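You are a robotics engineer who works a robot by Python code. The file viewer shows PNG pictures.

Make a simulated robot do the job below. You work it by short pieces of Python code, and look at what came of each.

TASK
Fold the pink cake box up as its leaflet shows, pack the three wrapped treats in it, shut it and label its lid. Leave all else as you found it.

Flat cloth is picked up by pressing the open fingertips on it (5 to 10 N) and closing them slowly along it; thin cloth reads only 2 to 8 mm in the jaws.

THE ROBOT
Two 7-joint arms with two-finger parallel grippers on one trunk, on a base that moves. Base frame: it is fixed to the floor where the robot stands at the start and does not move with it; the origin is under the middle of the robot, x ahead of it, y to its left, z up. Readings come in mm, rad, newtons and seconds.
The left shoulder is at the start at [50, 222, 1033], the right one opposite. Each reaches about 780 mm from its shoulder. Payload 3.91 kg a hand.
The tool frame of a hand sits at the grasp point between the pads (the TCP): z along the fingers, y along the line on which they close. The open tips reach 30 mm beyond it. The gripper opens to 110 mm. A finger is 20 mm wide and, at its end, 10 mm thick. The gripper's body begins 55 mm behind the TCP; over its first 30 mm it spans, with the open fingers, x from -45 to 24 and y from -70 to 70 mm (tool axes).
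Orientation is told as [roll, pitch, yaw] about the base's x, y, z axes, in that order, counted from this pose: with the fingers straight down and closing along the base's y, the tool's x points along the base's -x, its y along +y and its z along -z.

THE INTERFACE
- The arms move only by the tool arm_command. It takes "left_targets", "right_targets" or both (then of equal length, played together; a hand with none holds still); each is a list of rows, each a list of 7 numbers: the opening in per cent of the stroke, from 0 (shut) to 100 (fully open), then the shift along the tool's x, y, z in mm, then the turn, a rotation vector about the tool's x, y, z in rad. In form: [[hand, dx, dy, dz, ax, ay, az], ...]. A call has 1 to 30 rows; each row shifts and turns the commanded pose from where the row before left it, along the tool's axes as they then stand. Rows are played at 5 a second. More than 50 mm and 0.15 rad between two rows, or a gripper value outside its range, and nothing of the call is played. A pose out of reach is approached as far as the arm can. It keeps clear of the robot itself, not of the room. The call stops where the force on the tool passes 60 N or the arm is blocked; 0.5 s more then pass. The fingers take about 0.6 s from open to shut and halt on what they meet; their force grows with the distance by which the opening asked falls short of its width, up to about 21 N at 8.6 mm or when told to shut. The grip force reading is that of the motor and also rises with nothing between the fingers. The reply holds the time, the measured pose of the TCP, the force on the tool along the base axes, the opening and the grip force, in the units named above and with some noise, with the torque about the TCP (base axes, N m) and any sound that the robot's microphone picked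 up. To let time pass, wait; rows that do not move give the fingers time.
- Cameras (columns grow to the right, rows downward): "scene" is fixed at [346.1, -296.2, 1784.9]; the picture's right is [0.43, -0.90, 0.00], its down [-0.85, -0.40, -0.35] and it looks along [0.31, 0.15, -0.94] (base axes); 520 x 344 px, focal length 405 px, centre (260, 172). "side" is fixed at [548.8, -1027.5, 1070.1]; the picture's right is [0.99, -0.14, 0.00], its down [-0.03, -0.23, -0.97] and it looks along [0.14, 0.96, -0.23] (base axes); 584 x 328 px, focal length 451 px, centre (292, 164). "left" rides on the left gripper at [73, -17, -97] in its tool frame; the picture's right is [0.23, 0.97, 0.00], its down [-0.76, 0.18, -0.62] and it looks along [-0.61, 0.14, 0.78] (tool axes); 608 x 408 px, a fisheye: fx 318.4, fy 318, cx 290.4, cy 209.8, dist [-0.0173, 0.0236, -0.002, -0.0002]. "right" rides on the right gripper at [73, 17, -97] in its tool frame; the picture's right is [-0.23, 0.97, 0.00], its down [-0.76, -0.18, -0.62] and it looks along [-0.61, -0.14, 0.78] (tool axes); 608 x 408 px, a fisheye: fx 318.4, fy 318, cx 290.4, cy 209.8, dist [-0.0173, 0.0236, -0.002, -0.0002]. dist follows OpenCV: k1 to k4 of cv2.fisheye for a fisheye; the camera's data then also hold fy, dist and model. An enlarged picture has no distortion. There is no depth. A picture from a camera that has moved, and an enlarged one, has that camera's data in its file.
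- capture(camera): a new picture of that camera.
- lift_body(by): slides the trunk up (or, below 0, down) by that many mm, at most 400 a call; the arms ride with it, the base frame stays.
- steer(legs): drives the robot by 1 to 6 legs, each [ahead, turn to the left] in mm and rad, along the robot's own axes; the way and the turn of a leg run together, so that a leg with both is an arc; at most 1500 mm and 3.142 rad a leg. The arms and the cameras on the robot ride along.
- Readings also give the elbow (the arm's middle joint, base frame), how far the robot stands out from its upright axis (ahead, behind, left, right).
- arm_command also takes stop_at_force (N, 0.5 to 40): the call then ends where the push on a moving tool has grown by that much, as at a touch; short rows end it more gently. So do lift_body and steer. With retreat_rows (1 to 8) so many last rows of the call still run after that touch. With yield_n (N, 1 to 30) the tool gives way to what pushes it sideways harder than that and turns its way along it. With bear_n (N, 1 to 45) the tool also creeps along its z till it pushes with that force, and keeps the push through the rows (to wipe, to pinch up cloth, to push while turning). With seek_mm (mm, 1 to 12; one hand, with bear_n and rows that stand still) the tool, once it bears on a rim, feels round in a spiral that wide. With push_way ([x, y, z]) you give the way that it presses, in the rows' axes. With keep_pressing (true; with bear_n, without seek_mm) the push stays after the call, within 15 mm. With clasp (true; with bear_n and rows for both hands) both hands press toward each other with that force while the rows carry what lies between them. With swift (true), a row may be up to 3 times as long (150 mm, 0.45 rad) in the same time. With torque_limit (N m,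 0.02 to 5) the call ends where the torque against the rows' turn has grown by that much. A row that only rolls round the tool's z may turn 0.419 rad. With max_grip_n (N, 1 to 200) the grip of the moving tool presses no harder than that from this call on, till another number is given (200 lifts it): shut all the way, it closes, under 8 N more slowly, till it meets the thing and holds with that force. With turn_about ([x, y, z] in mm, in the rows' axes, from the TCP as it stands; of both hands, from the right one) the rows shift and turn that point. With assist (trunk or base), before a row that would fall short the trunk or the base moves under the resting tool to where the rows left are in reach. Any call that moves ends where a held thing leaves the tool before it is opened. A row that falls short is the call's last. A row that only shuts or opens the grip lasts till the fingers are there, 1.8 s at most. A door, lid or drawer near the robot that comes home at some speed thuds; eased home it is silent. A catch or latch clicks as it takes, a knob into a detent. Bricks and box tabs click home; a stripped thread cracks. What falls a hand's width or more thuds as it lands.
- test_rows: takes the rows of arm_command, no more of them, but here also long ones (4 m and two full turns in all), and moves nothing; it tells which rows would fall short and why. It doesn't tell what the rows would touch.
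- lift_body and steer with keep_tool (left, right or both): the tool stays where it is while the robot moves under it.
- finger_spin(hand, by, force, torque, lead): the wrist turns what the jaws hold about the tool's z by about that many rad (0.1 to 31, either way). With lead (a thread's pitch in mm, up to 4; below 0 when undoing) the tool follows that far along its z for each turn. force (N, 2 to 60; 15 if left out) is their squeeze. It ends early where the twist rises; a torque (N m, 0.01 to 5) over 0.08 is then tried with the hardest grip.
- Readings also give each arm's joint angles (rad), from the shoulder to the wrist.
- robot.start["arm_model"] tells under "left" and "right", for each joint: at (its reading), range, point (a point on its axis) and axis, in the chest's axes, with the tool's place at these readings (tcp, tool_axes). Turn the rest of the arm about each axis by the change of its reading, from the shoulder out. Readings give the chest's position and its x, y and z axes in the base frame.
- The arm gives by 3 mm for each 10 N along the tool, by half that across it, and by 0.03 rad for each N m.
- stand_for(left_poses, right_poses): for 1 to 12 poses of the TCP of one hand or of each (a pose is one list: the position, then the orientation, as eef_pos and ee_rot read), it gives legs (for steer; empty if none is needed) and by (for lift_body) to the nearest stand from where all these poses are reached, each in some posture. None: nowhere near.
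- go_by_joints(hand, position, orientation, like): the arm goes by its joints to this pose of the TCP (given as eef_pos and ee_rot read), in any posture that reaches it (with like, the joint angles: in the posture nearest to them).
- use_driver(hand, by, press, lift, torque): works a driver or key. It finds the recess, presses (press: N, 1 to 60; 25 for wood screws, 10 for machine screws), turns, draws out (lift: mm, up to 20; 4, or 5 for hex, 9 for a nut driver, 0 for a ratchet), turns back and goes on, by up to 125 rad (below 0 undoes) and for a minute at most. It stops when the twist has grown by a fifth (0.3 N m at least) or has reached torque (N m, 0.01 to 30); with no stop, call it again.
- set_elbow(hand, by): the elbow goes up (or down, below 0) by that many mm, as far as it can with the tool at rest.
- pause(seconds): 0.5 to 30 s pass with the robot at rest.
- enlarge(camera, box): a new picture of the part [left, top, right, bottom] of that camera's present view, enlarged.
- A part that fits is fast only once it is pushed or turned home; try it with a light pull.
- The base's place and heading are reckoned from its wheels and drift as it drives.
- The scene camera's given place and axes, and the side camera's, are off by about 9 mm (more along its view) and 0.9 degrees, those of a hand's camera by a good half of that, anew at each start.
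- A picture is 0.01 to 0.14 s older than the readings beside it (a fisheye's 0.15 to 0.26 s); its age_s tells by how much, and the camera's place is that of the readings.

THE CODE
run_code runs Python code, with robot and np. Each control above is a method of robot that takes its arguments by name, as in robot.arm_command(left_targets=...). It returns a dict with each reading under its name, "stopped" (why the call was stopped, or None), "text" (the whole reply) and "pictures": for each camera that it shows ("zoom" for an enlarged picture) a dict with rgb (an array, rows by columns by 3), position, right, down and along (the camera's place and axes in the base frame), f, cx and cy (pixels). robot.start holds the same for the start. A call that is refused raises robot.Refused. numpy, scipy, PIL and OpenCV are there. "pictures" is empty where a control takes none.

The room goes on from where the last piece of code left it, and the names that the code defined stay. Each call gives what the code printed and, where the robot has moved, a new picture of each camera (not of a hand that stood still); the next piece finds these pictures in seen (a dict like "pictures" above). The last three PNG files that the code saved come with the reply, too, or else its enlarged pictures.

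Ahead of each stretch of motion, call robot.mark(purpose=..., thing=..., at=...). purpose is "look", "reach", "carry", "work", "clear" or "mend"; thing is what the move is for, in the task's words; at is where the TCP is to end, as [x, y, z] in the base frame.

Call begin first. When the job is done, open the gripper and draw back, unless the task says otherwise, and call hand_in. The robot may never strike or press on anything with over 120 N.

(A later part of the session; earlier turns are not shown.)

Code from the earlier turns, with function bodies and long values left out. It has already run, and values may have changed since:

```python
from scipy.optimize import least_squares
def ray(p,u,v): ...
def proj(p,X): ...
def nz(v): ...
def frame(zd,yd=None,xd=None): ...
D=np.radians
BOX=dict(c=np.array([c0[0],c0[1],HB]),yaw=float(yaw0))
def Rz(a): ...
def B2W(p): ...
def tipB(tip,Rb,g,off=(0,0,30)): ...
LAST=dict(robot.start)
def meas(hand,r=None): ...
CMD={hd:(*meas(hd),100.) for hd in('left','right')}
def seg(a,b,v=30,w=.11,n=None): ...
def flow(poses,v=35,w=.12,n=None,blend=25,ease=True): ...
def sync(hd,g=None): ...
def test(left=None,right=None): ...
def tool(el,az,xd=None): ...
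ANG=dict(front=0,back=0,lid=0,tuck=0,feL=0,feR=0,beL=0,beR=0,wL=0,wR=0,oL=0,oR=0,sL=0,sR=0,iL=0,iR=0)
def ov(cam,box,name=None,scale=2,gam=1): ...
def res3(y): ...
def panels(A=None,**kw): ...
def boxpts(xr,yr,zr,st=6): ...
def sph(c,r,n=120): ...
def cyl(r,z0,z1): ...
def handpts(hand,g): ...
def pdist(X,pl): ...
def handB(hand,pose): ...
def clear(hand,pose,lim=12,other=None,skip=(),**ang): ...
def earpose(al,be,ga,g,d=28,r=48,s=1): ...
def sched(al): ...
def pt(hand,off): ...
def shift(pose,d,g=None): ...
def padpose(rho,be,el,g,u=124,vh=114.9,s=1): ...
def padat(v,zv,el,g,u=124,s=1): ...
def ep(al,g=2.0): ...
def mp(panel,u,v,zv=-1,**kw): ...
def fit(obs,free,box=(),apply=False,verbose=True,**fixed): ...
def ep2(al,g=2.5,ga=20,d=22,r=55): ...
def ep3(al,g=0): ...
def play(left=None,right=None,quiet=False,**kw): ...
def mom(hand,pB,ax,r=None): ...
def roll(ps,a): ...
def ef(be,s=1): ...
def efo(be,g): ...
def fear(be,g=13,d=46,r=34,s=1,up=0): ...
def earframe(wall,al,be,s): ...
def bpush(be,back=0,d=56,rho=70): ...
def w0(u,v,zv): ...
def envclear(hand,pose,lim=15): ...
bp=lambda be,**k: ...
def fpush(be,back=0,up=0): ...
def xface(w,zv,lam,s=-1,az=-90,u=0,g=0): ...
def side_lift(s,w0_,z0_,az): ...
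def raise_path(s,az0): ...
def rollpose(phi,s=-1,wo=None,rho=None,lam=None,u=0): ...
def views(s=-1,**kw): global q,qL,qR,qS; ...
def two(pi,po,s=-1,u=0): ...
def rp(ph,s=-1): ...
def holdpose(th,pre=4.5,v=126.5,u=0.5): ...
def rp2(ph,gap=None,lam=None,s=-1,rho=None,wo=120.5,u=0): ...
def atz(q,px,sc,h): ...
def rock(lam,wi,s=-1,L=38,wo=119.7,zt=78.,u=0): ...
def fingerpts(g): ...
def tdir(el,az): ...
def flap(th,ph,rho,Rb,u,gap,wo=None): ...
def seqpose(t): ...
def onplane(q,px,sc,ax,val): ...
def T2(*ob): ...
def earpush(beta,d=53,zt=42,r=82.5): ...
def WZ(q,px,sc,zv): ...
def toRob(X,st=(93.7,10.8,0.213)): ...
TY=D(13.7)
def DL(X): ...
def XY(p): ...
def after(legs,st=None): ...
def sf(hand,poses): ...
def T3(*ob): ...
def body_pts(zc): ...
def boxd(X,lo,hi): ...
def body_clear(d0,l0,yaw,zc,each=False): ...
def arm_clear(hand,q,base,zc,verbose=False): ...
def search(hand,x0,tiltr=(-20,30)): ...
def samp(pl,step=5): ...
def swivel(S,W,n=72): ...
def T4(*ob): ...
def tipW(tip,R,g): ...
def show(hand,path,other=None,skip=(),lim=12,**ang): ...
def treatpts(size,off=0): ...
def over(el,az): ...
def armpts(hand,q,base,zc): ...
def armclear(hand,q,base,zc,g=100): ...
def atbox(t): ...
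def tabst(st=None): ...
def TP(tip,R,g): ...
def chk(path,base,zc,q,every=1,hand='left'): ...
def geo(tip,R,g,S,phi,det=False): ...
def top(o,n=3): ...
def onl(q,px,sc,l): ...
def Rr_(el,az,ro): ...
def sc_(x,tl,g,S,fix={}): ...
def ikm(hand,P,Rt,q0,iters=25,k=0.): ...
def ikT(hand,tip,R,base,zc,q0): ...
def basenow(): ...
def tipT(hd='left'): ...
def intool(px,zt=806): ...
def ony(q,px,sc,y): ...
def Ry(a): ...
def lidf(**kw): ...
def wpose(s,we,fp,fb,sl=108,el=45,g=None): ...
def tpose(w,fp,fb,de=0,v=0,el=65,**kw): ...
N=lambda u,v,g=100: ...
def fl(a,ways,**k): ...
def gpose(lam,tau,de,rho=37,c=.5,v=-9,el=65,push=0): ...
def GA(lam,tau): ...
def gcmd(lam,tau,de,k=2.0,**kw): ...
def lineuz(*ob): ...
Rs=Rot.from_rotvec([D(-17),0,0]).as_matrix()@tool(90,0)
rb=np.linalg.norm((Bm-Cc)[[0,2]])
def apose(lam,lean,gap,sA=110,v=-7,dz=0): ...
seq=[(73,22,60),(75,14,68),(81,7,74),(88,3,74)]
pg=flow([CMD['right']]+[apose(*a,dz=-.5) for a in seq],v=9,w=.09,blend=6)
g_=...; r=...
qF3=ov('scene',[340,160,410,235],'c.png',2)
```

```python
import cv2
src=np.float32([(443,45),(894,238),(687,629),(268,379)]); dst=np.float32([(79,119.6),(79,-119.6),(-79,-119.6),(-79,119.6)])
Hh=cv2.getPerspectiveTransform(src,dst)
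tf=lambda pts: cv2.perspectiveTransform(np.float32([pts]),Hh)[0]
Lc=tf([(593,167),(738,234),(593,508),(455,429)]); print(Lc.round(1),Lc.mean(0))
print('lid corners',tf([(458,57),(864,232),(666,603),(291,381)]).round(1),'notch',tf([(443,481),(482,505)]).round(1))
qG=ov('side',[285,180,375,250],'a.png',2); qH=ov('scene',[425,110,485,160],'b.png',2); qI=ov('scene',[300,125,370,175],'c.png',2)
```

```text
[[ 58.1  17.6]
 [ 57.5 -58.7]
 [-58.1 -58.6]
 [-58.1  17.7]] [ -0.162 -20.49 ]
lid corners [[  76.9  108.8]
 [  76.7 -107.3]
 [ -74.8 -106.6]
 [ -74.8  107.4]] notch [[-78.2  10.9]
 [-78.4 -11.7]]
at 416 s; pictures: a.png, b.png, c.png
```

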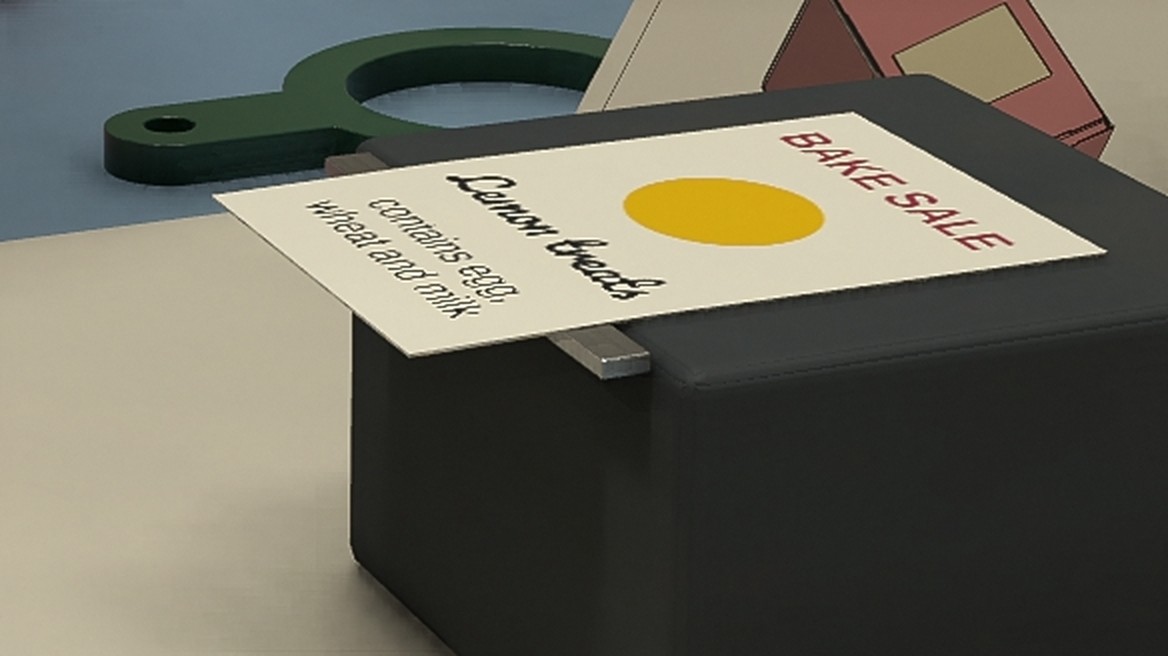

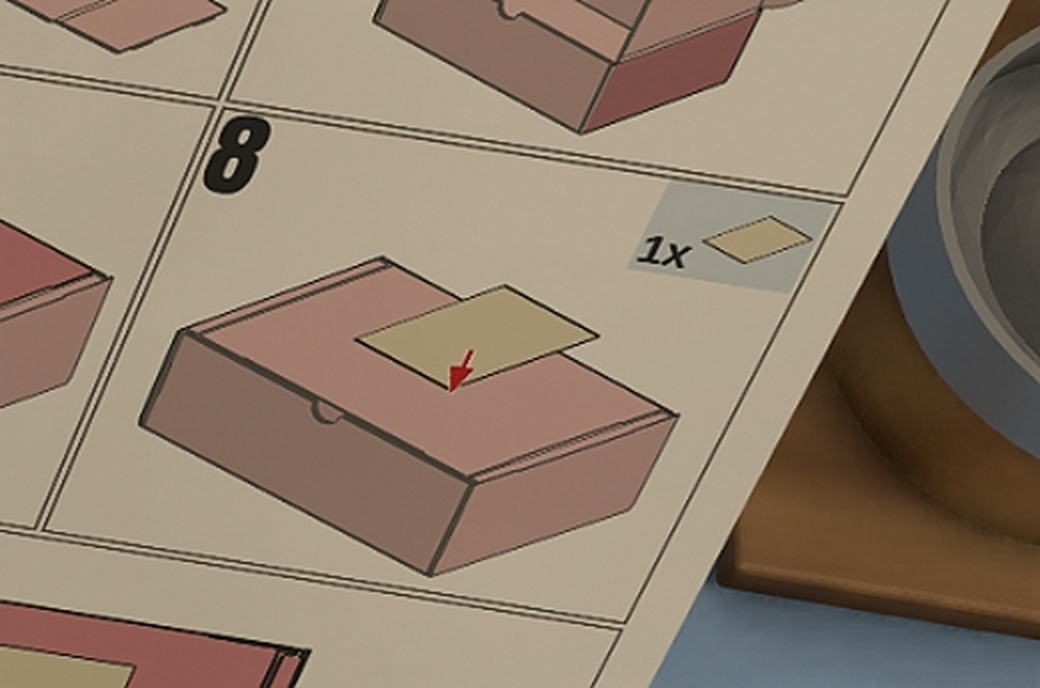

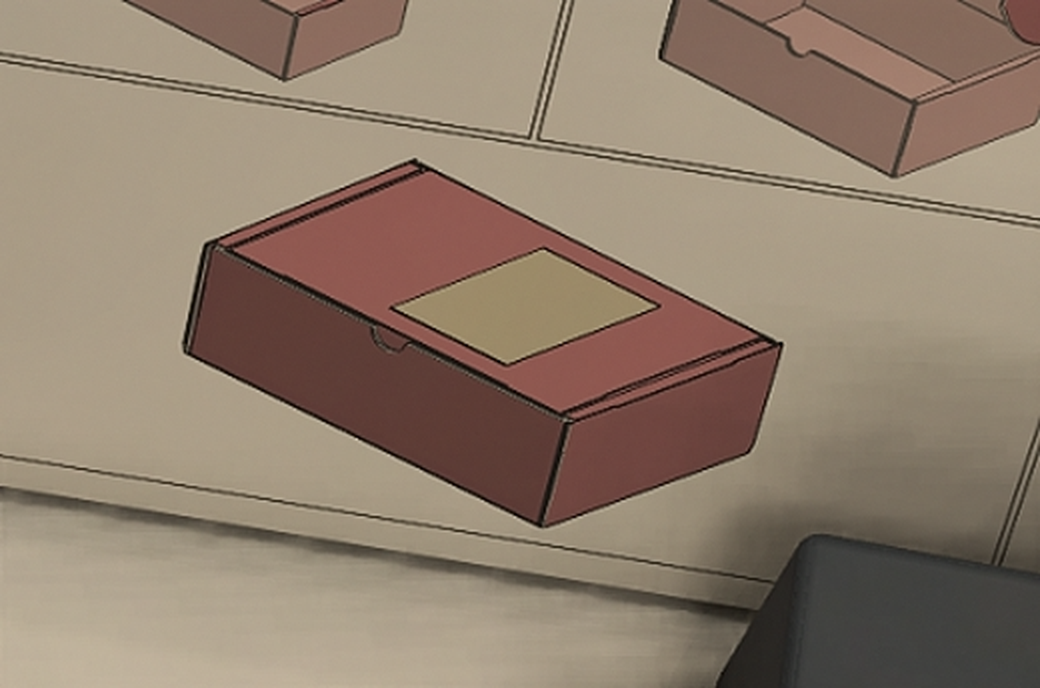

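```python
LC=[T4((qF3,a,2),(qG,b,2)) for a,b in [((362,567),(214,197)),((670,627),(410,356)),((711,196),(1107,251)),((414,140),(853,112))]]
for x,e in LC: print(x,DL(x).round(1),e)
LC=np.array([x for x,e in LC]); print('bar',DL(T4((qF3,(726,543),2),(qG,(603,362),2))[0]).round(1))
LF=(LC[0]+LC[1])/2; la=nz((LC[2]+LC[3])/2-LF); print(DL(LF).round(1),np.degrees(np.arctan2(la[1],la[0])-TY),la,np.linalg.norm((LC[2]+LC[3])/2-LF))
laz=np.arctan2(la[1],la[0]); lh=np.array([np.cos(laz),np.sin(laz),0])
def hor(az,pitch,up=1): return Rz(az)@frame((np.cos(D(pitch)),0,-np.sin(D(pitch))),yd=np.array((np.sin(D(pitch)),0,np.cos(D(pitch))))*up)
sync('right')
for up in (1,-1):
    gr=tipW(LF+13*lh,hor(laz,0,up),25); pre=tipW(LF-30*lh,hor(laz,0,up),25)
    put=tipW(B2W([-46,-21,90]),hor(BOX['yaw'],8,up),0)
    way=[CMD['right'],shift(CMD['right'],(0,0,40)),pre,gr]
    print('up',up); q,w=chk(flow(way,v=40,blend=30),*basenow(),np.array(LAST['right_joint angles']),3,'right')
    q,w=chk(flow([gr,shift(gr,(-60,0,40)),shift(put,(-10,0,40)),put],v=40,blend=30),*basenow(),q,3,'right')
```

```text
[ 640.4 -411.9  865.7] [ 524.6 -551.9  865.7] [0.2 0.2]
[ 657.3 -486.   865.9] [ 523.5 -627.8  865.9] [0.1 0.1]
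[ 768.1 -460.6  867.2] [ 637.2 -629.4  867.2] [0.4 0.4]
[ 751.3 -386.2  866.9] [ 638.5 -553.1  866.9] [0.3 0.3]
bar [ 547.3 -640.   865.8]
[ 524.1 -589.8  865.8] -0.7204838941707297 [0.974 0.225 0.011] 113.76329592623462
up 1
[502. -14. 879.] 67 [ 1.57  0.52 -1.78  1.92 -1.63  0.93 -0.16] 0.0 0.59 elb [ 423. -382. 1136.] wr [ 489. -108. 1078.] 368 {'f+/box': 101, 'f-/box': 149, 'body/board': 150}
[ 503. -121.  889.] 59 [ 1.63  0.89 -1.88  2.26 -2.03  0.93 -0.04] 0.0 0.25 elb [ 357. -470. 1148.] wr [ 431. -199. 1081.] 286 {'body/board': 141, 'neck/board': 173, 'f+/box': 209}
[ 504. -242.  880.] 50 [ 1.55  1.36 -2.    2.44 -2.57  0.81 -0.11] 0.0 0.08 elb [ 233. -538. 1132.] wr [ 370. -299. 1045.] 240 {'body/board': 105, 'neck/board': 147, 'cam/board': 199}
[ 503. -364.  873.] 42 [ 2.08  1.93 -2.57  2.33 -2.86  0.45 -0.42] 24.9 0.0 elb [  80. -531. 1081.] wr [ 327. -403. 1006.] 267 {'body/board': 86, 'neck/board': 129, 'body/leaf': 147}
[ 499. -486.  869.] 33 [ 2.17  2.25 -2.57  1.98 -2.86 -0.06 -0.8 ] 22.9 0.0 elb [  17. -487. 1027.] wr [ 291. -506.  939.] 354 {'f-/leaf': 31, 'f+/leaf': 47, 'body/board': 51}
[ 517. -590.  866.] 25 [ 2.46  2.29 -2.57  1.51 -2.86 -0.5  -0.87] 78.1 0.0 elb [  50. -480.  985.] wr [ 293. -613.  906.] 454 {'f-/leaf': 43, 'body/board': 60, 'fore/board': 69}
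[ 537. -590.  866.] 25 [ 2.53  2.27 -2.57  1.48 -2.86 -0.48 -0.87] 99.5 0.0 elb [  62. -483.  982.] wr [ 308. -619.  917.] 459 {'f-/leaf': 54, 'body/leaf': 62, 'body/board': 75}
[ 521. -590.  876.] 25 [ 2.45  2.27 -2.57  1.53 -2.86 -0.48 -0.86] 69.3 0.0 elb [  51. -483.  989.] wr [ 299. -610.  913.] 450 {'f-/leaf': 43, 'body/board': 65, 'body/leaf': 72}
[ 482. -519.  907.] 22 [ 2.24  2.43 -2.56  1.92 -2.86 -0.29 -0.96] 0.0 0.0 elb [  -7. -450.  993.] wr [ 262. -516.  910.] 369 {'f-/leaf': 42, 'body/board': 50, 'f+/leaf': 64}
[ 489. -405.  908.] 17 [ 2.36  2.57 -2.57  2.27 -2.86  0.04 -1.26] 80.4 0.0 elb [  -5. -420.  957.] wr [ 283. -436.  969.] 285 {'fore/board': 110, 'body/board': 113, 'upper/board': 113}
[ 497. -291.  909.] 11 [ 2.61  2.57 -2.57  2.51 -2.86  0.46 -1.53] 194.8 0.0 elb [  45. -420.  924.] wr [ 302. -386. 1051.] 219 {'fore/board': 77, 'upper/board': 80, 'body/leaf': 191}
[ 504. -176.  910.] 6 [ 2.75  2.57 -2.57  2.51 -2.86  0.8  -1.24] 296.2 0.0 elb [  78. -420.  910.] wr [ 314. -386. 1074.] 219 {'fore/board': 63, 'upper/board': 66, 'body/leaf': 182}
[512. -62. 912.] 1 [ 2.79  2.57 -2.57  2.51 -2.86  1.02 -0.8 ] 404.9 0.0 elb [  86. -420.  907.] wr [ 316. -386. 1079.] 219 {'fore/board': 60, 'upper/board': 63, 'f-/leaf': 171}
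[524. -38. 872.] 0 [ 2.8   2.57 -2.57  2.51 -2.86  0.95 -0.77] 441.9 0.0 elb [  89. -420.  907.] wr [ 317. -386. 1082.] 219 {'fore/board': 60, 'upper/board': 63, 'body/leaf': 185}
up -1
[502. -14. 879.] 67 [ 1.57  0.52 -1.78  1.92 -1.63  0.93 -0.16] 0.0 0.59 elb [ 423. -382. 1136.] wr [ 489. -108. 1077.] 368 {'f+/box': 101, 'f-/box': 149, 'body/board': 150}
[500. -69. 896.] 63 [ 1.5   0.85 -1.75  2.09 -1.62  0.75 -0.13] 0.0 0.42 elb [ 364. -463. 1124.] wr [ 473. -200. 1071.] 328 {'body/board': 153, 'f+/box': 168, 'neck/board': 169}
[ 499. -135.  893.] 57 [ 1.35  1.19 -1.73  2.16 -1.43  0.48 -0.33] 0.0 0.36 elb [ 279. -519. 1111.] wr [ 445. -297. 1033.] 312 {'body/board': 125, 'neck/board': 145, 'fore/board': 196}
[ 499. -203.  891.] 52 [ 1.01  1.44 -1.54  2.11 -0.64  0.33 -1.06] 0.0 0.4 elb [ 205. -542. 1111.] wr [ 411. -378.  991.] 323 {'body/board': 96, 'neck/board': 119, 'fore/board': 154}
[ 500. -274.  889.] 47 [ 0.72  1.56 -1.44  2.01  0.35  0.49 -1.88] 0.0 0.51 elb [ 170. -547. 1127.] wr [ 374. -443.  951.] 349 {'body/board': 67, 'neck/board': 93, 'fore/board': 114}
[ 500. -347.  886.] 42 [ 0.64  1.61 -1.53  1.87  0.77  0.77 -2.04] 0.0 0.64 elb [ 160. -548. 1135.] wr [ 339. -493.  915.] 380 {'body/board': 42, 'neck/board': 70, 'fore/board': 78}
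[ 500. -422.  881.] 36 [ 0.59  1.61 -1.61  1.74  1.04  1.01 -1.96] 0.0 0.78 elb [ 159. -548. 1133.] wr [ 308. -530.  887.] 409 {'body/board': 23, 'fore/board': 50, 'neck/board': 51}
[ 498. -499.  875.] 31 [ 0.55  1.59 -1.66  1.63  1.28  1.15 -1.77] 0.0 0.86 elb [ 159. -547. 1129.] wr [ 286. -558.  870.] 431 {'body/board': 10, 'f+/leaf': 24, 'fore/board': 33}
[ 495. -576.  867.] 26 [ 0.53  1.59 -1.68  1.54  1.51  1.17 -1.54] 0.0 0.84 elb [ 160. -547. 1128.] wr [ 275. -582.  865.] 449 {'body/board': 7, 'f+/leaf': 25, 'f-/leaf': 28}
[ 537. -590.  866.] 25 [ 0.59  1.52 -1.63  1.45  1.54  1.04 -1.49] 0.0 0.94 elb [ 172. -546. 1112.] wr [ 317. -587.  866.] 465 {'body/board': 8, 'f+/leaf': 10, 'f-/leaf': 12}
[ 521. -590.  876.] 25 [ 0.57  1.58 -1.64  1.51  1.54  1.06 -1.5 ] 0.0 0.93 elb [ 162. -547. 1126.] wr [ 301. -587.  876.] 453 {'f+/leaf': -1, 'body/board': 18, 'f-/leaf': 22}
[ 482. -519.  907.] 22 [ 0.55  1.75 -1.67  1.92  1.65  1.11 -1.77] 0.0 0.59 elb [ 135. -546. 1168.] wr [ 262. -516.  910.] 369 {'f+/leaf': 42, 'body/board': 50, 'f-/leaf': 64}
[ 489. -405.  908.] 17 [ 0.57  1.63 -1.67  2.23  1.89  1.15 -2.25] 0.0 0.28 elb [ 154. -548. 1138.] wr [ 270. -402.  918.] 293 {'body/board': 54, 'neck/board': 80, 'fore/board': 81}
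[ 497. -291.  909.] 11 [ 0.59  1.31 -1.65  2.4   2.11  1.34 -2.72] 0.0 0.12 elb [ 206. -532. 1060.] wr [ 278. -287.  926.] 251 {'body/board': 58, 'neck/board': 85, 'fore/board': 89}
[ 504. -176.  910.] 6 [ 0.79  0.82 -1.81  2.37  2.29  1.68 -3.  ] 0.0 0.0 elb [ 305. -455.  986.] wr [ 286. -172.  933.] 258 {'body/board': 62, 'neck/board': 90, 'cam/board': 95}
[512. -62. 912.] 1 [ 0.98  0.32 -1.92  2.16  2.56  1.97 -3.  ] 0.0 0.0 elb [ 392. -327.  976.] wr [294. -57. 941.] 310 {'body/board': 65, 'neck/board': 95, 'cam/board': 101}
[524. -38. 872.] 0 [ 0.93  0.24 -1.93  1.98  2.56  1.9  -2.93] 0.0 0.07 elb [ 386. -305.  960.] wr [306. -34. 902.] 355 {'body/board': 26, 'neck/board': 57, 'cam/board': 62}
at 416 s; pictures: none, as the robot has not moved
```

```python
def lab_tool(Rl,F,dep,off,az,g):
    "tool pose for a label with axes Rl (long, left, up) and front-edge middle F"
    Rt=Rl@hor(D(az),0,-1); return tipW(F+Rl@[dep,off,0],Rt,g)
RL0=Rz(laz)
def RLb(p): return Rz(BOX['yaw'])@Ry(p)
for az in (15,25,32):
    gr=lab_tool(RL0,LF,12,-8,az,25); pre=lab_tool(RL0,LF,12-40*np.cos(D(az)),-8-40*np.sin(D(az)),az,25)
    put=lab_tool(RLb(8),B2W([-56,-21,93]),12,-8,az,0)
    way=[CMD['right'],shift(CMD['right'],(0,0,40)),pre,gr]
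    print('az',az); q,w=chk(flow(way,v=40,blend=30),*basenow(),np.array(LAST['right_joint angles']),9,'right')
    q,w=chk(flow([gr,shift(gr,(-25,0,40)),shift(put,(0,0,30)),put],v=40,blend=30),*basenow(),q,4,'right')
```

```text
az 15
[502. -14. 879.] 67 [ 1.57  0.52 -1.78  1.92 -1.63  0.93 -0.16] 0.0 0.59 elb [ 423. -382. 1136.] wr [ 489. -108. 1078.] 368 {'f+/box': 101, 'f-/box': 149, 'body/board': 150}
[ 498. -230.  889.] 51 [ 1.05  1.46 -1.56  2.01 -0.5   0.52 -1.13] 0.0 0.5 elb [ 200. -543. 1115.] wr [ 424. -411.  990.] 347 {'body/board': 90, 'neck/board': 117, 'fore/leaf': 151}
[ 499. -475.  877.] 34 [ 0.75  1.57 -1.74  1.45  0.81  1.16 -1.51] 0.0 0.82 elb [ 166. -547. 1124.] wr [ 320. -602.  886.] 465 {'body/board': 19, 'f+/leaf': 36, 'neck/board': 49}
[ 536. -598.  866.] 25 [ 0.72  1.44 -1.77  1.13  1.16  1.18 -1.09] 0.0 0.79 elb [ 188. -542. 1096.] wr [ 323. -652.  866.] 516 {'body/board': 8, 'f+/leaf': 10, 'f-/leaf': 12}
[ 526. -598.  882.] 25 [ 0.73  1.52 -1.77  1.21  1.14  1.16 -1.1 ] 0.0 0.8 elb [ 175. -546. 1112.] wr [ 313. -652.  882.] 504 {'f+/leaf': -1, 'body/board': 24, 'f-/leaf': 28}
[ 514. -464.  905.] 19 [ 0.77  1.69 -1.75  1.86  1.36  0.92 -1.6 ] 0.0 0.65 elb [ 141. -547. 1150.] wr [ 301. -518.  912.] 382 {'body/board': 50, 'f+/leaf': 58, 'f-/leaf': 74}
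[ 518. -311.  904.] 12 [ 0.78  1.49 -1.77  2.24  1.86  0.93 -2.32] 0.0 0.27 elb [ 182. -545. 1108.] wr [ 306. -364.  920.] 291 {'body/board': 52, 'neck/board': 80, 'fore/board': 83}
[ 522. -158.  904.] 5 [ 0.78  0.98 -1.74  2.33  2.26  1.25 -2.9 ] 0.0 0.1 elb [ 280. -486. 1009.] wr [ 310. -211.  927.] 267 {'body/board': 55, 'neck/board': 84, 'cam/board': 87}
[525. -46. 873.] 0 [ 0.86  0.51 -1.86  2.11  2.4   1.5  -2.96] 0.0 0.04 elb [ 356. -378.  962.] wr [314. -99. 903.] 324 {'body/board': 27, 'neck/board': 57, 'cam/board': 60}
az 25
[502. -14. 879.] 67 [ 1.57  0.52 -1.78  1.92 -1.63  0.93 -0.16] 0.0 0.59 elb [ 423. -382. 1136.] wr [ 489. -108. 1078.] 368 {'f+/box': 101, 'f-/box': 149, 'body/board': 150}
[ 497. -245.  888.] 50 [ 1.07  1.45 -1.57  1.94 -0.48  0.64 -1.12] 0.0 0.58 elb [ 202. -543. 1116.] wr [ 435. -429.  990.] 365 {'body/board': 87, 'neck/board': 117, 'fore/leaf': 135}
[ 500. -504.  875.] 32 [ 0.77  1.49 -1.75  1.21  0.69  1.31 -1.27] 0.0 0.7 elb [ 181. -545. 1109.] wr [ 332. -646.  885.] 504 {'f+/leaf': 16, 'body/board': 17, 'f-/leaf': 39}
[ 536. -598.  866.] 25 [ 0.72  1.34 -1.77  0.86  0.97  1.35 -0.88] 0.0 0.66 elb [ 208. -535. 1075.] wr [ 335. -689.  866.] 549 {'body/board': 8, 'f+/leaf': 10, 'f-/leaf': 12}
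[ 526. -598.  882.] 25 [ 0.74  1.42 -1.77  0.96  0.95  1.32 -0.9 ] 0.0 0.68 elb [ 194. -541. 1093.] wr [ 325. -688.  882.] 537 {'f+/leaf': -1, 'body/board': 24, 'f-/leaf': 28}
[ 514. -464.  905.] 19 [ 0.79  1.67 -1.74  1.72  1.06  0.96 -1.31] 0.0 0.8 elb [ 145. -547. 1146.] wr [ 314. -554.  912.] 413 {'body/board': 50, 'f+/leaf': 54, 'body/leaf': 70}
[ 518. -311.  904.] 12 [ 0.81  1.54 -1.76  2.15  1.56  0.77 -2.01] 0.0 0.37 elb [ 172. -547. 1120.] wr [ 318. -401.  919.] 314 {'body/board': 52, 'neck/board': 79, 'fore/board': 82}
[ 522. -158.  904.] 5 [ 0.81  1.1  -1.74  2.31  2.16  0.97 -2.76] 0.0 0.2 elb [ 262. -507. 1035.] wr [ 322. -247.  926.] 273 {'body/board': 54, 'neck/board': 83, 'cam/board': 85}
[525. -46. 873.] 0 [ 0.78  0.66 -1.75  2.14  2.31  1.18 -2.96] 0.0 0.05 elb [ 326. -417.  963.] wr [ 326. -135.  901.] 316 {'body/board': 26, 'neck/board': 56, 'cam/board': 57}
az 32
[502. -14. 879.] 67 [ 1.56  0.52 -1.78  1.92 -1.63  0.92 -0.16] 0.0 0.59 elb [ 423. -382. 1136.] wr [ 489. -108. 1077.] 368 {'f+/box': 101, 'f-/box': 149, 'body/board': 150}
[ 497. -247.  887.] 50 [ 1.11  1.43 -1.58  1.9  -0.53  0.72 -1.07] 0.0 0.62 elb [ 208. -542. 1115.] wr [ 447. -433.  994.] 374 {'body/board': 88, 'neck/board': 119, 'fore/leaf': 131}
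[ 501. -509.  874.] 32 [ 0.78  1.43 -1.72  1.06  0.57  1.41 -1.16] 0.0 0.6 elb [ 194. -542. 1097.] wr [ 349. -667.  888.] 526 {'f+/leaf': 12, 'body/board': 18, 'cam/leaf': 33}
[ 536. -598.  866.] 25 [ 0.7   1.22 -1.74  0.59  0.86  1.51 -0.74] 0.0 0.5 elb [ 228. -523. 1048.] wr [ 348. -712.  866.] 572 {'body/board': 8, 'f+/leaf': 10, 'f-/leaf': 12}
[ 526. -598.  882.] 25 [ 0.72  1.32 -1.74  0.73  0.84  1.47 -0.77] 0.0 0.53 elb [ 212. -534. 1071.] wr [ 338. -712.  882.] 561 {'f+/leaf': -1, 'body/board': 24, 'f-/leaf': 28}
[ 514. -464.  905.] 19 [ 0.79  1.64 -1.71  1.6   0.88  1.02 -1.14] 0.0 0.86 elb [ 152. -548. 1140.] wr [ 326. -578.  911.] 436 {'body/board': 49, 'f+/leaf': 50, 'cam/leaf': 59}
[ 518. -311.  904.] 12 [ 0.81  1.56 -1.72  2.07  1.3   0.72 -1.74] 0.0 0.44 elb [ 169. -547. 1124.] wr [ 330. -424.  918.] 333 {'body/board': 51, 'neck/board': 79, 'fore/board': 81}
[ 522. -158.  904.] 5 [ 0.81  1.17 -1.71  2.28  2.05  0.78 -2.61] 0.0 0.24 elb [ 249. -517. 1048.] wr [ 335. -271.  924.] 282 {'body/board': 53, 'neck/board': 82, 'cam/board': 83}
[525. -46. 873.] 0 [ 0.78  0.74 -1.72  2.14  2.26  0.99 -2.89] 0.0 0.11 elb [ 316. -437.  974.] wr [ 338. -159.  899.] 317 {'body/board': 25, 'cam/board': 54, 'neck/board': 55}
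at 416 s; pictures: none, as the robot has not moved
```

```python
AZ=20
def lgrip(Rl,F,back=0,g=25): return lab_tool(Rl,F,12-back*np.cos(D(AZ)),-8-back*np.sin(D(AZ)),AZ,g)
pre=lgrip(RL0,LF,42); sync('right'); sync('left')
mid=lgrip(RL0,LF+XY([0,45,22]),48)
pr=flow([CMD['right'],shift(CMD['right'],(0,-3,42)),mid,pre],v=42,w=.13,blend=24)
rdy=tipB((38,10,150),tool(90,0),0)
pl=flow([CMD['left'],shift(CMD['left'],(10,6,20)),tipB((98,45,125),Rs,40),rdy],v=20,n=len(pr),blend=20)
print(len(pr),len(pl)); test(left=pl,right=pr)
for a,b in list(zip(pl,pr))[:14:2]: print(clear('left',a,10,other=b),'|',clear('right',b,10))
q,w=chk(pr[-7:],*basenow(),np.array([0.9,1.5,-1.6,1.7,0.3,0.9,-1.4]),2,'right')
```

```text
24 24
left 24 every row is in reach
right 24 every row is in reach
f+/back 2, f+/lid 2, f-/back 2, f-/lid 2 | f+/lid -1, body/lid 5, body/tuck 5
f+/back 7, f+/lid 7, f-/back 8, f-/lid 8 | f+/lid -1
f+/back 10, f+/lid 10 | f+/lid 1, f+/wR -1
f+/back 10, f+/lid 10 | 
 | 
 | 
 | 
[ 493. -446.  895.] 34 [ 0.78  1.63 -1.71  1.57  0.72  1.09 -1.48] 0.0 0.85 elb [ 154. -548. 1138.] wr [ 323. -585.  907.] 443 {'body/board': 37, 'f+/leaf': 58, 'body/leaf': 61}
[ 492. -502.  892.] 30 [ 0.74  1.61 -1.76  1.46  0.89  1.19 -1.35] 0.0 0.8 elb [ 156. -548. 1134.] wr [ 302. -613.  895.] 463 {'f+/leaf': 23, 'body/board': 31, 'f-/leaf': 54}
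[ 491. -560.  888.] 26 [ 0.72  1.6  -1.8   1.35  1.06  1.23 -1.17] 0.0 0.77 elb [ 158. -548. 1131.] wr [ 285. -638.  888.] 482 {'f+/leaf': 23, 'body/board': 29, 'f-/leaf': 43}
[ 496. -612.  866.] 25 [ 0.67  1.45 -1.83  1.01  1.1   1.36 -1.  ] 0.0 0.65 elb [ 185. -543. 1095.] wr [ 289. -685.  866.] 532 {'body/board': 8, 'f+/leaf': 21, 'f-/leaf': 22}
at 416 s; pictures: scene, side
```

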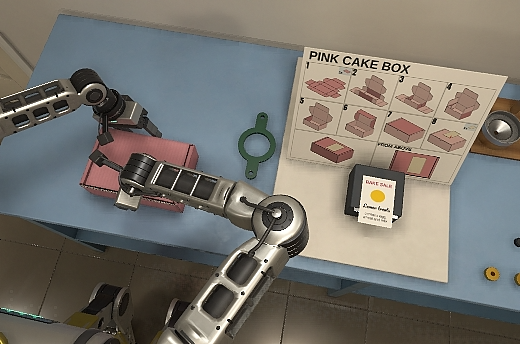

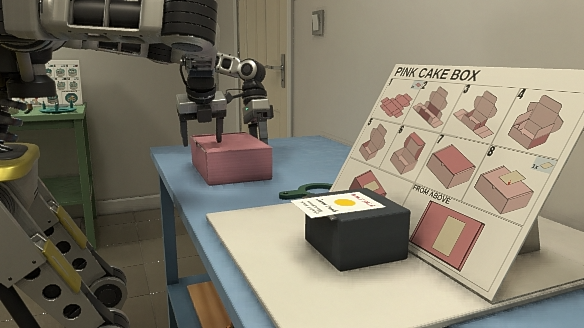

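```python
ANG.update(lid=93,tuck=85,wL=92,wR=98)
pre=lgrip(RL0,LF+[0,0,4],42)
pr=flow([CMD['right'],shift(CMD['right'],(0,-3,48)),mid,pre],v=42,w=.13,blend=24)
pl=flow([CMD['left'],shift(CMD['left'],(10,6,20)),tipB((98,45,125),Rs,40),rdy],v=20,n=len(pr),blend=20)
res=[(clear('left',a,10,other=b),clear('right',b,12)) for a,b in zip(pl,pr)]
for i,x in enumerate(res):
    if any(x): print(i,x)
if not any(x[1] for x in res[2:]) and not any('other' in x[0] for x in res):
    robot.mark(purpose='reach',thing='label',at=pre[0].round().tolist())
    r=play(left=pl,right=pr); print(tipT('right'),DL(LAST['right_elbow']).round())
    qR=ov('right',[120,0,480,300],'a.png',1.5); qG=ov('side',[250,160,380,260],'b.png',2); qD=ov('side',[180,100,280,190],'c.png',2)
```

```text
0 ('f+/back 2, f+/lid 2, f-/back 2, f-/lid 2', '')
1 ('f+/back 5, f+/lid 5, f-/back 5, f-/lid 5', '')
2 ('f+/back 7, f+/lid 7, f-/back 8, f-/lid 8', '')
3 ('f+/back 9, f+/lid 9, f-/back 9, f-/lid 9', '')
4 ('f+/back 10, f+/lid 10', '')
5 ('f+/back 10, f+/lid 10', '')
6 ('f+/back 10, f+/lid 10', '')
7 ('f+/back 10, f+/lid 10', '')
left joints allow a turn about the tool's z of: [4.014, -1.92] | right joints allow a turn about the tool's z of: [4.014, -1.92] | stops so far: 2, the hardest at 62 N
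left tipB [ 38.4  10.  149. ] F_B [-0.7 -0.8 -0.5] T [0.03, 0.04, 0.0] gap 0.0 gf 16.2 off cmd [ 0.4  0.1 -1. ] 0.006 q [1.7, 0.206, -1.749, 1.292, 1.735, -1.459, 1.051]
right tipB [ -59.8 -595.4   85.5] F_B [-0.2 -0.7 -0.4] T [0.02, 0.0, 0.0] gap 27.9 gf 0.0 off cmd [ 0.6 -0.6 -2.4] 0.007 q [0.649, 1.443, -1.803, 1.002, 1.091, 1.358, -0.988]
[ 496.9 -612.4  867.3] [ 186. -545. 1099.]
at 421 s; pictures: scene, right, left, side, a.png, b.png, c.png
```

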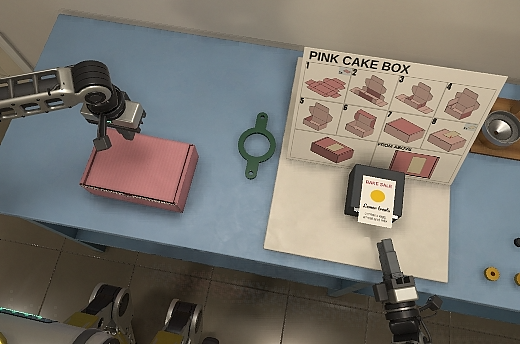

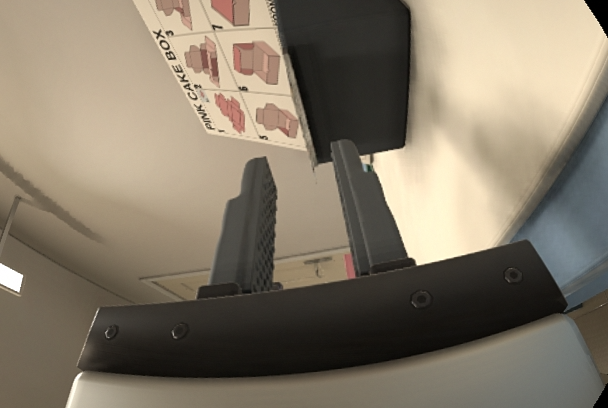

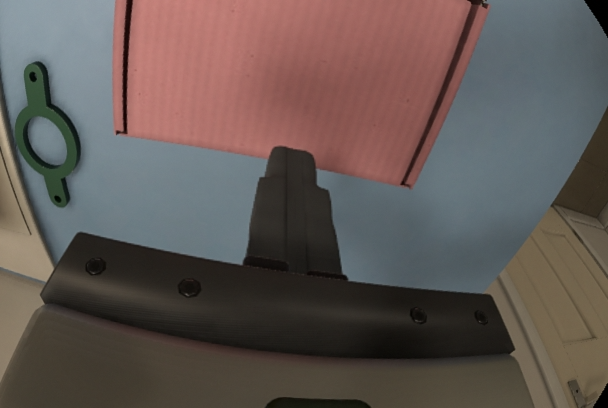

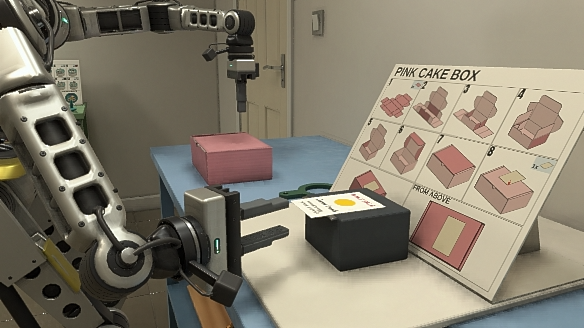

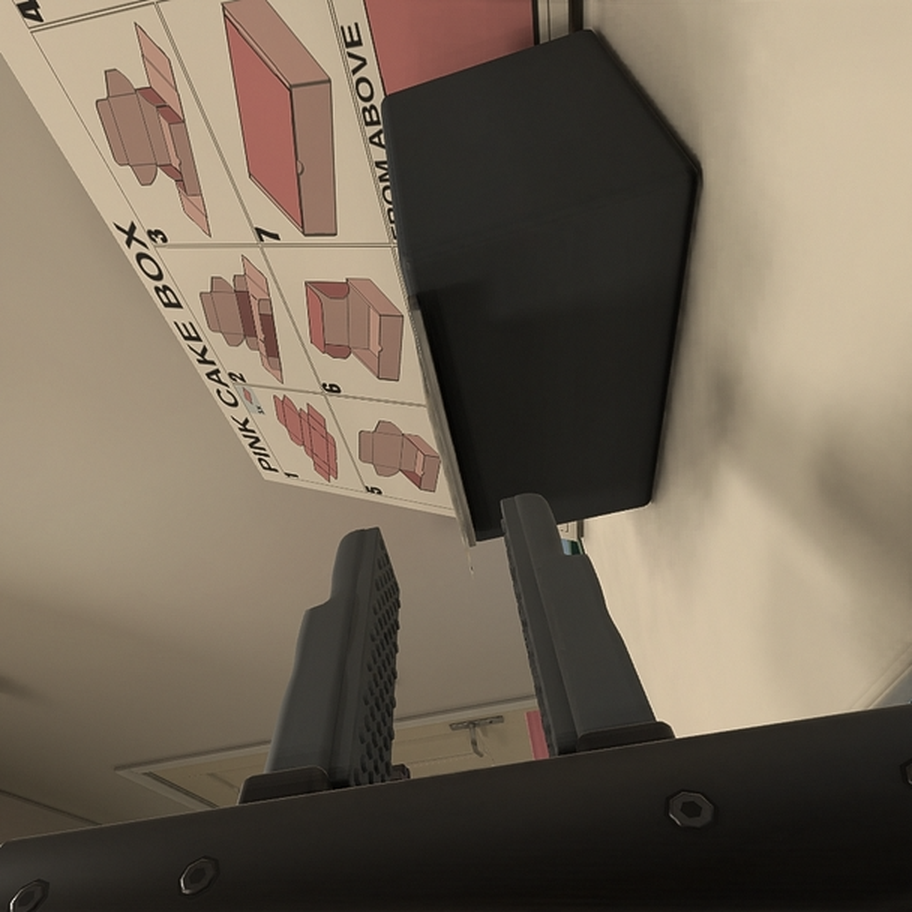

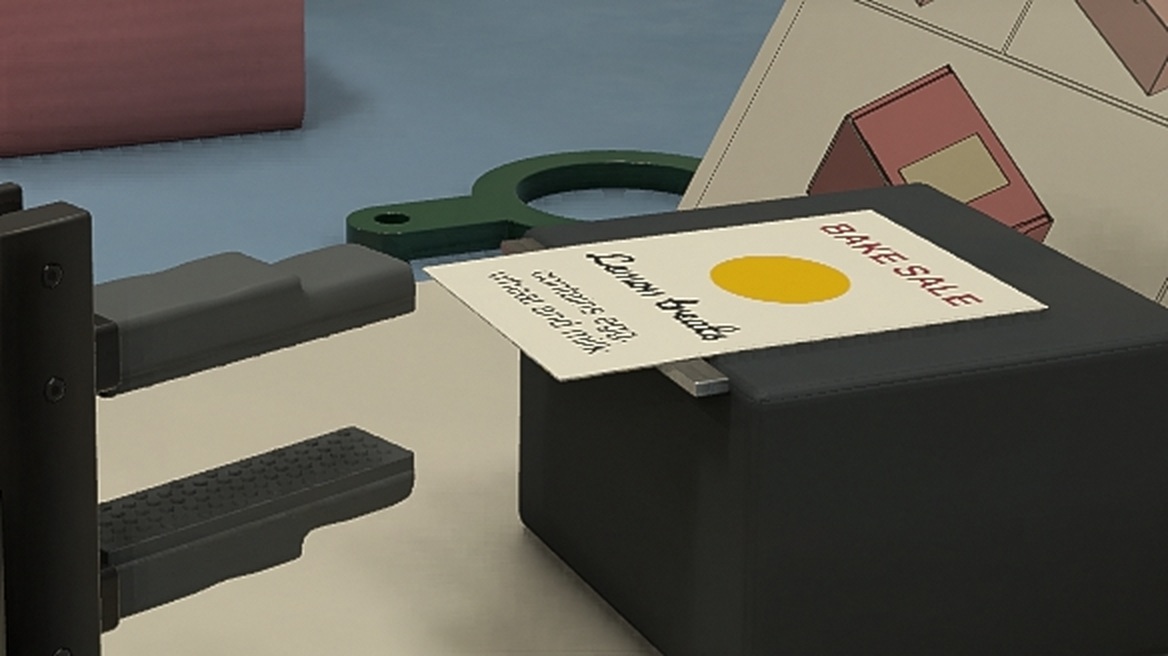

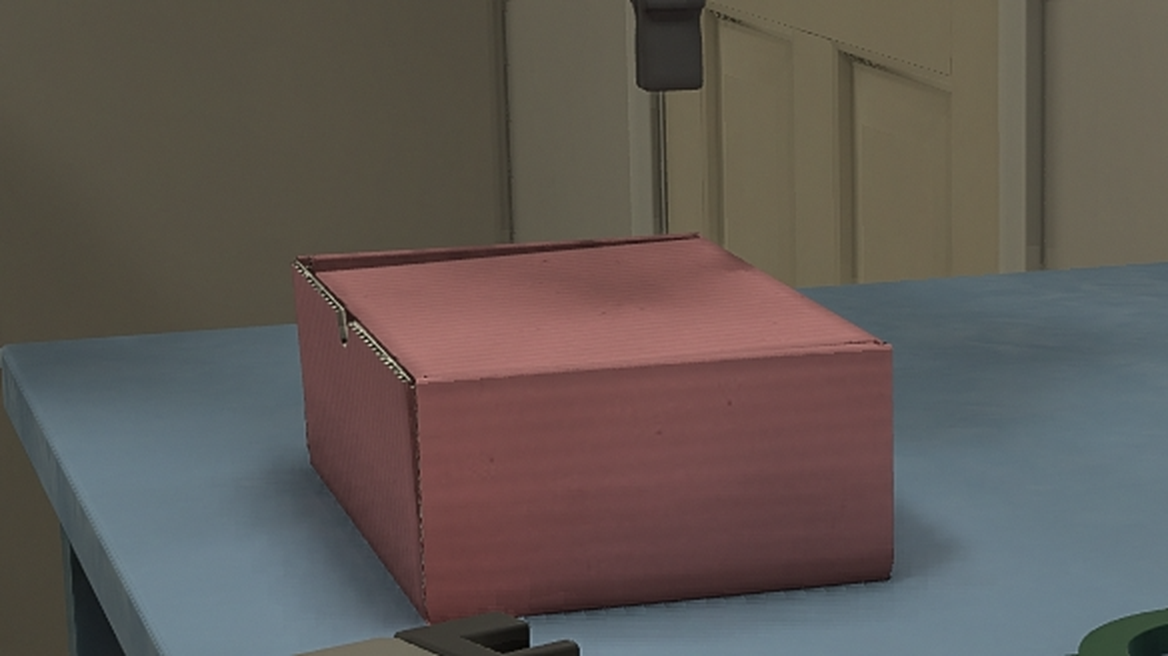

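```python
P,R=meas('right'); g_=LAST['right_finger_gap']/2
for nm,off in [('low L',(-10,g_,30)),('low R',(10,g_,30)),('up R',(10,-g_,30))]:
    X=P+R@np.array(off,float); print(nm,DL(X).round(1),((proj(qG,X)+.5)*2).round())
for i in (0,1): print('label corner in right cam',((proj(qR,LC[i])+.5)*1.5).round(), 'in side',((proj(qG,LC[i])+.5)*2).round())
o,d=ray(qR,473/1.5-.5,572/1.5-.5); t=(LC[0]-o)@d; print('FL by right cam',DL(o+t*d).round(1),DL(LC[0]).round(1),'cam z',o[2])
qS=ov('scene',[350,200,410,270],'a.png',2)
for nm,off in [('top L',(-10,-g_-10,30)),('top R',(10,-g_-10,30))]:
    X=P+R@np.array(off,float); print(nm,((proj(qS,X)+.5)*2).round())
```

```text
low L [ 493.5 -602.9  853.4] [375. 418.]
low R [ 500.2 -621.8  853.3] [440. 446.]
up R [ 500.3 -621.9  881.2] [441. 313.]
label corner in right cam [476. 595.] in side [423. 270.]
label corner in right cam [430. 429.] in side [561. 381.]
FL by right cam [ 531.2 -556.7  865.1] [ 524.6 -551.9  865.7] cam z 856.0406550913378
top L [545. 363.]
top R [632. 350.]
at 421 s; pictures: a.png
```

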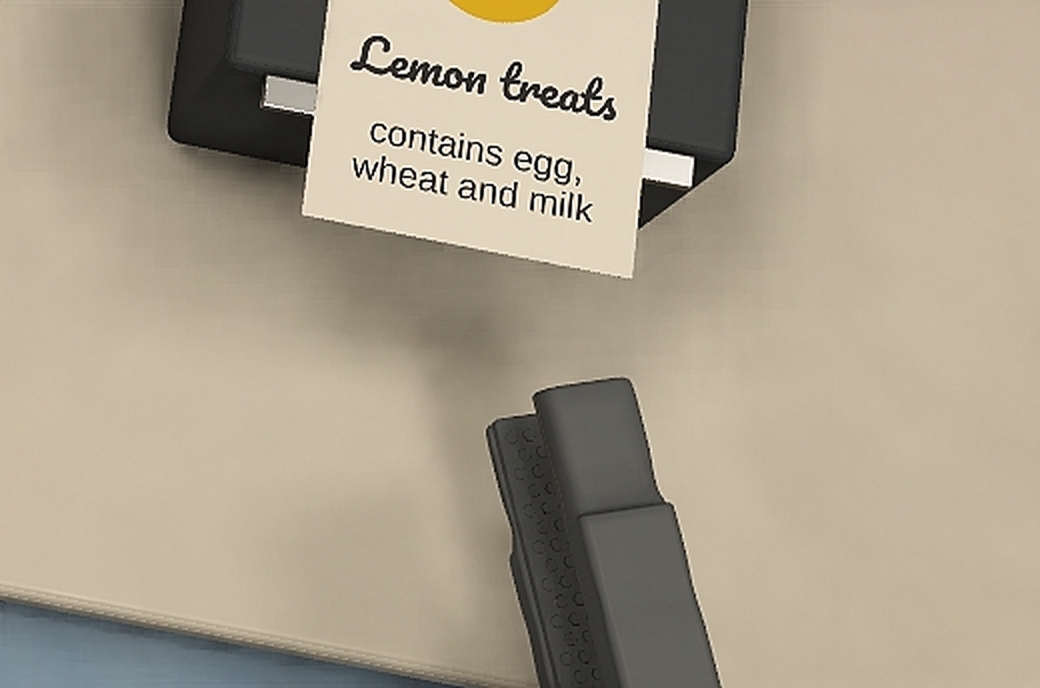

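```python
obs=[(qG,(353,427),(-10,g_,30)),(qG,(413,452),(10,g_,30)),(qG,(415,309),(10,-g_,30)),(qS,(535,390),(-10,-g_-9,30)),(qS,(631,378),(10,-g_-9,30))]
def f(a): return np.concatenate([(proj(q_,P+R@np.array(o_,float)-a)-(np.array(px)/2-.5))/q_['f']*np.linalg.norm(P-q_['position']) for q_,px,o_ in obs])
s=least_squares(f,np.zeros(3)); print(DL(s.x).round(1),s.fun.round(1))
LFw=LF+s.x*[1,1,0]; LFw[2]=865.3; RL1=Rz(laz+.01)
sync('right')
gr=lgrip(RL1,LFw,0,20)
robot.mark(purpose='reach',thing='label',at=gr[0].round().tolist())
r=play(right=flow([CMD['right'],gr],v=12),stop_at_force=5); print(tipT('right'),DL(LFw))
qR=ov('right',[200,60,420,260],'a.png',1.5); qG=ov('side',[260,170,380,250],'b.png',2); qS=ov('scene',[340,170,420,250],'c.png',2)
```

```text
[ 5.7 -0.3  0.1] [-0.9 -0.9  0.1 -0.3 -0.2  1.5  1.2 -0.2 -0.8 -0.6]
right joints allow a turn about the tool's z of: [4.014, -1.92] | stops so far: 2, the hardest at 62 N
left tipB [ 38.5  10.1 149.4] F_B [ 0.5 -0.6  0.3] T [0.02, 0.0, 0.0] gap 0.0 gf 16.3 off cmd [ 0.5  0.2 -0.6] 0.006 q [1.7, 0.206, -1.747, 1.292, 1.737, -1.461, 1.051]
right tipB [ -14.2 -579.    86.7] F_B [-0.2 -0.5 -0.3] T [0.01, -0.01, -0.01] gap 22.1 gf 0.1 off cmd [1.1 1.1 3. ] 0.007 q [0.71, 1.377, -1.749, 0.974, 1.04, 1.255, -0.974]
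[ 542.8 -597.1  868.5] [ 529.742 -590.105  865.3  ]
at 423 s; pictures: scene, right, side, a.png, b.png, c.png
```

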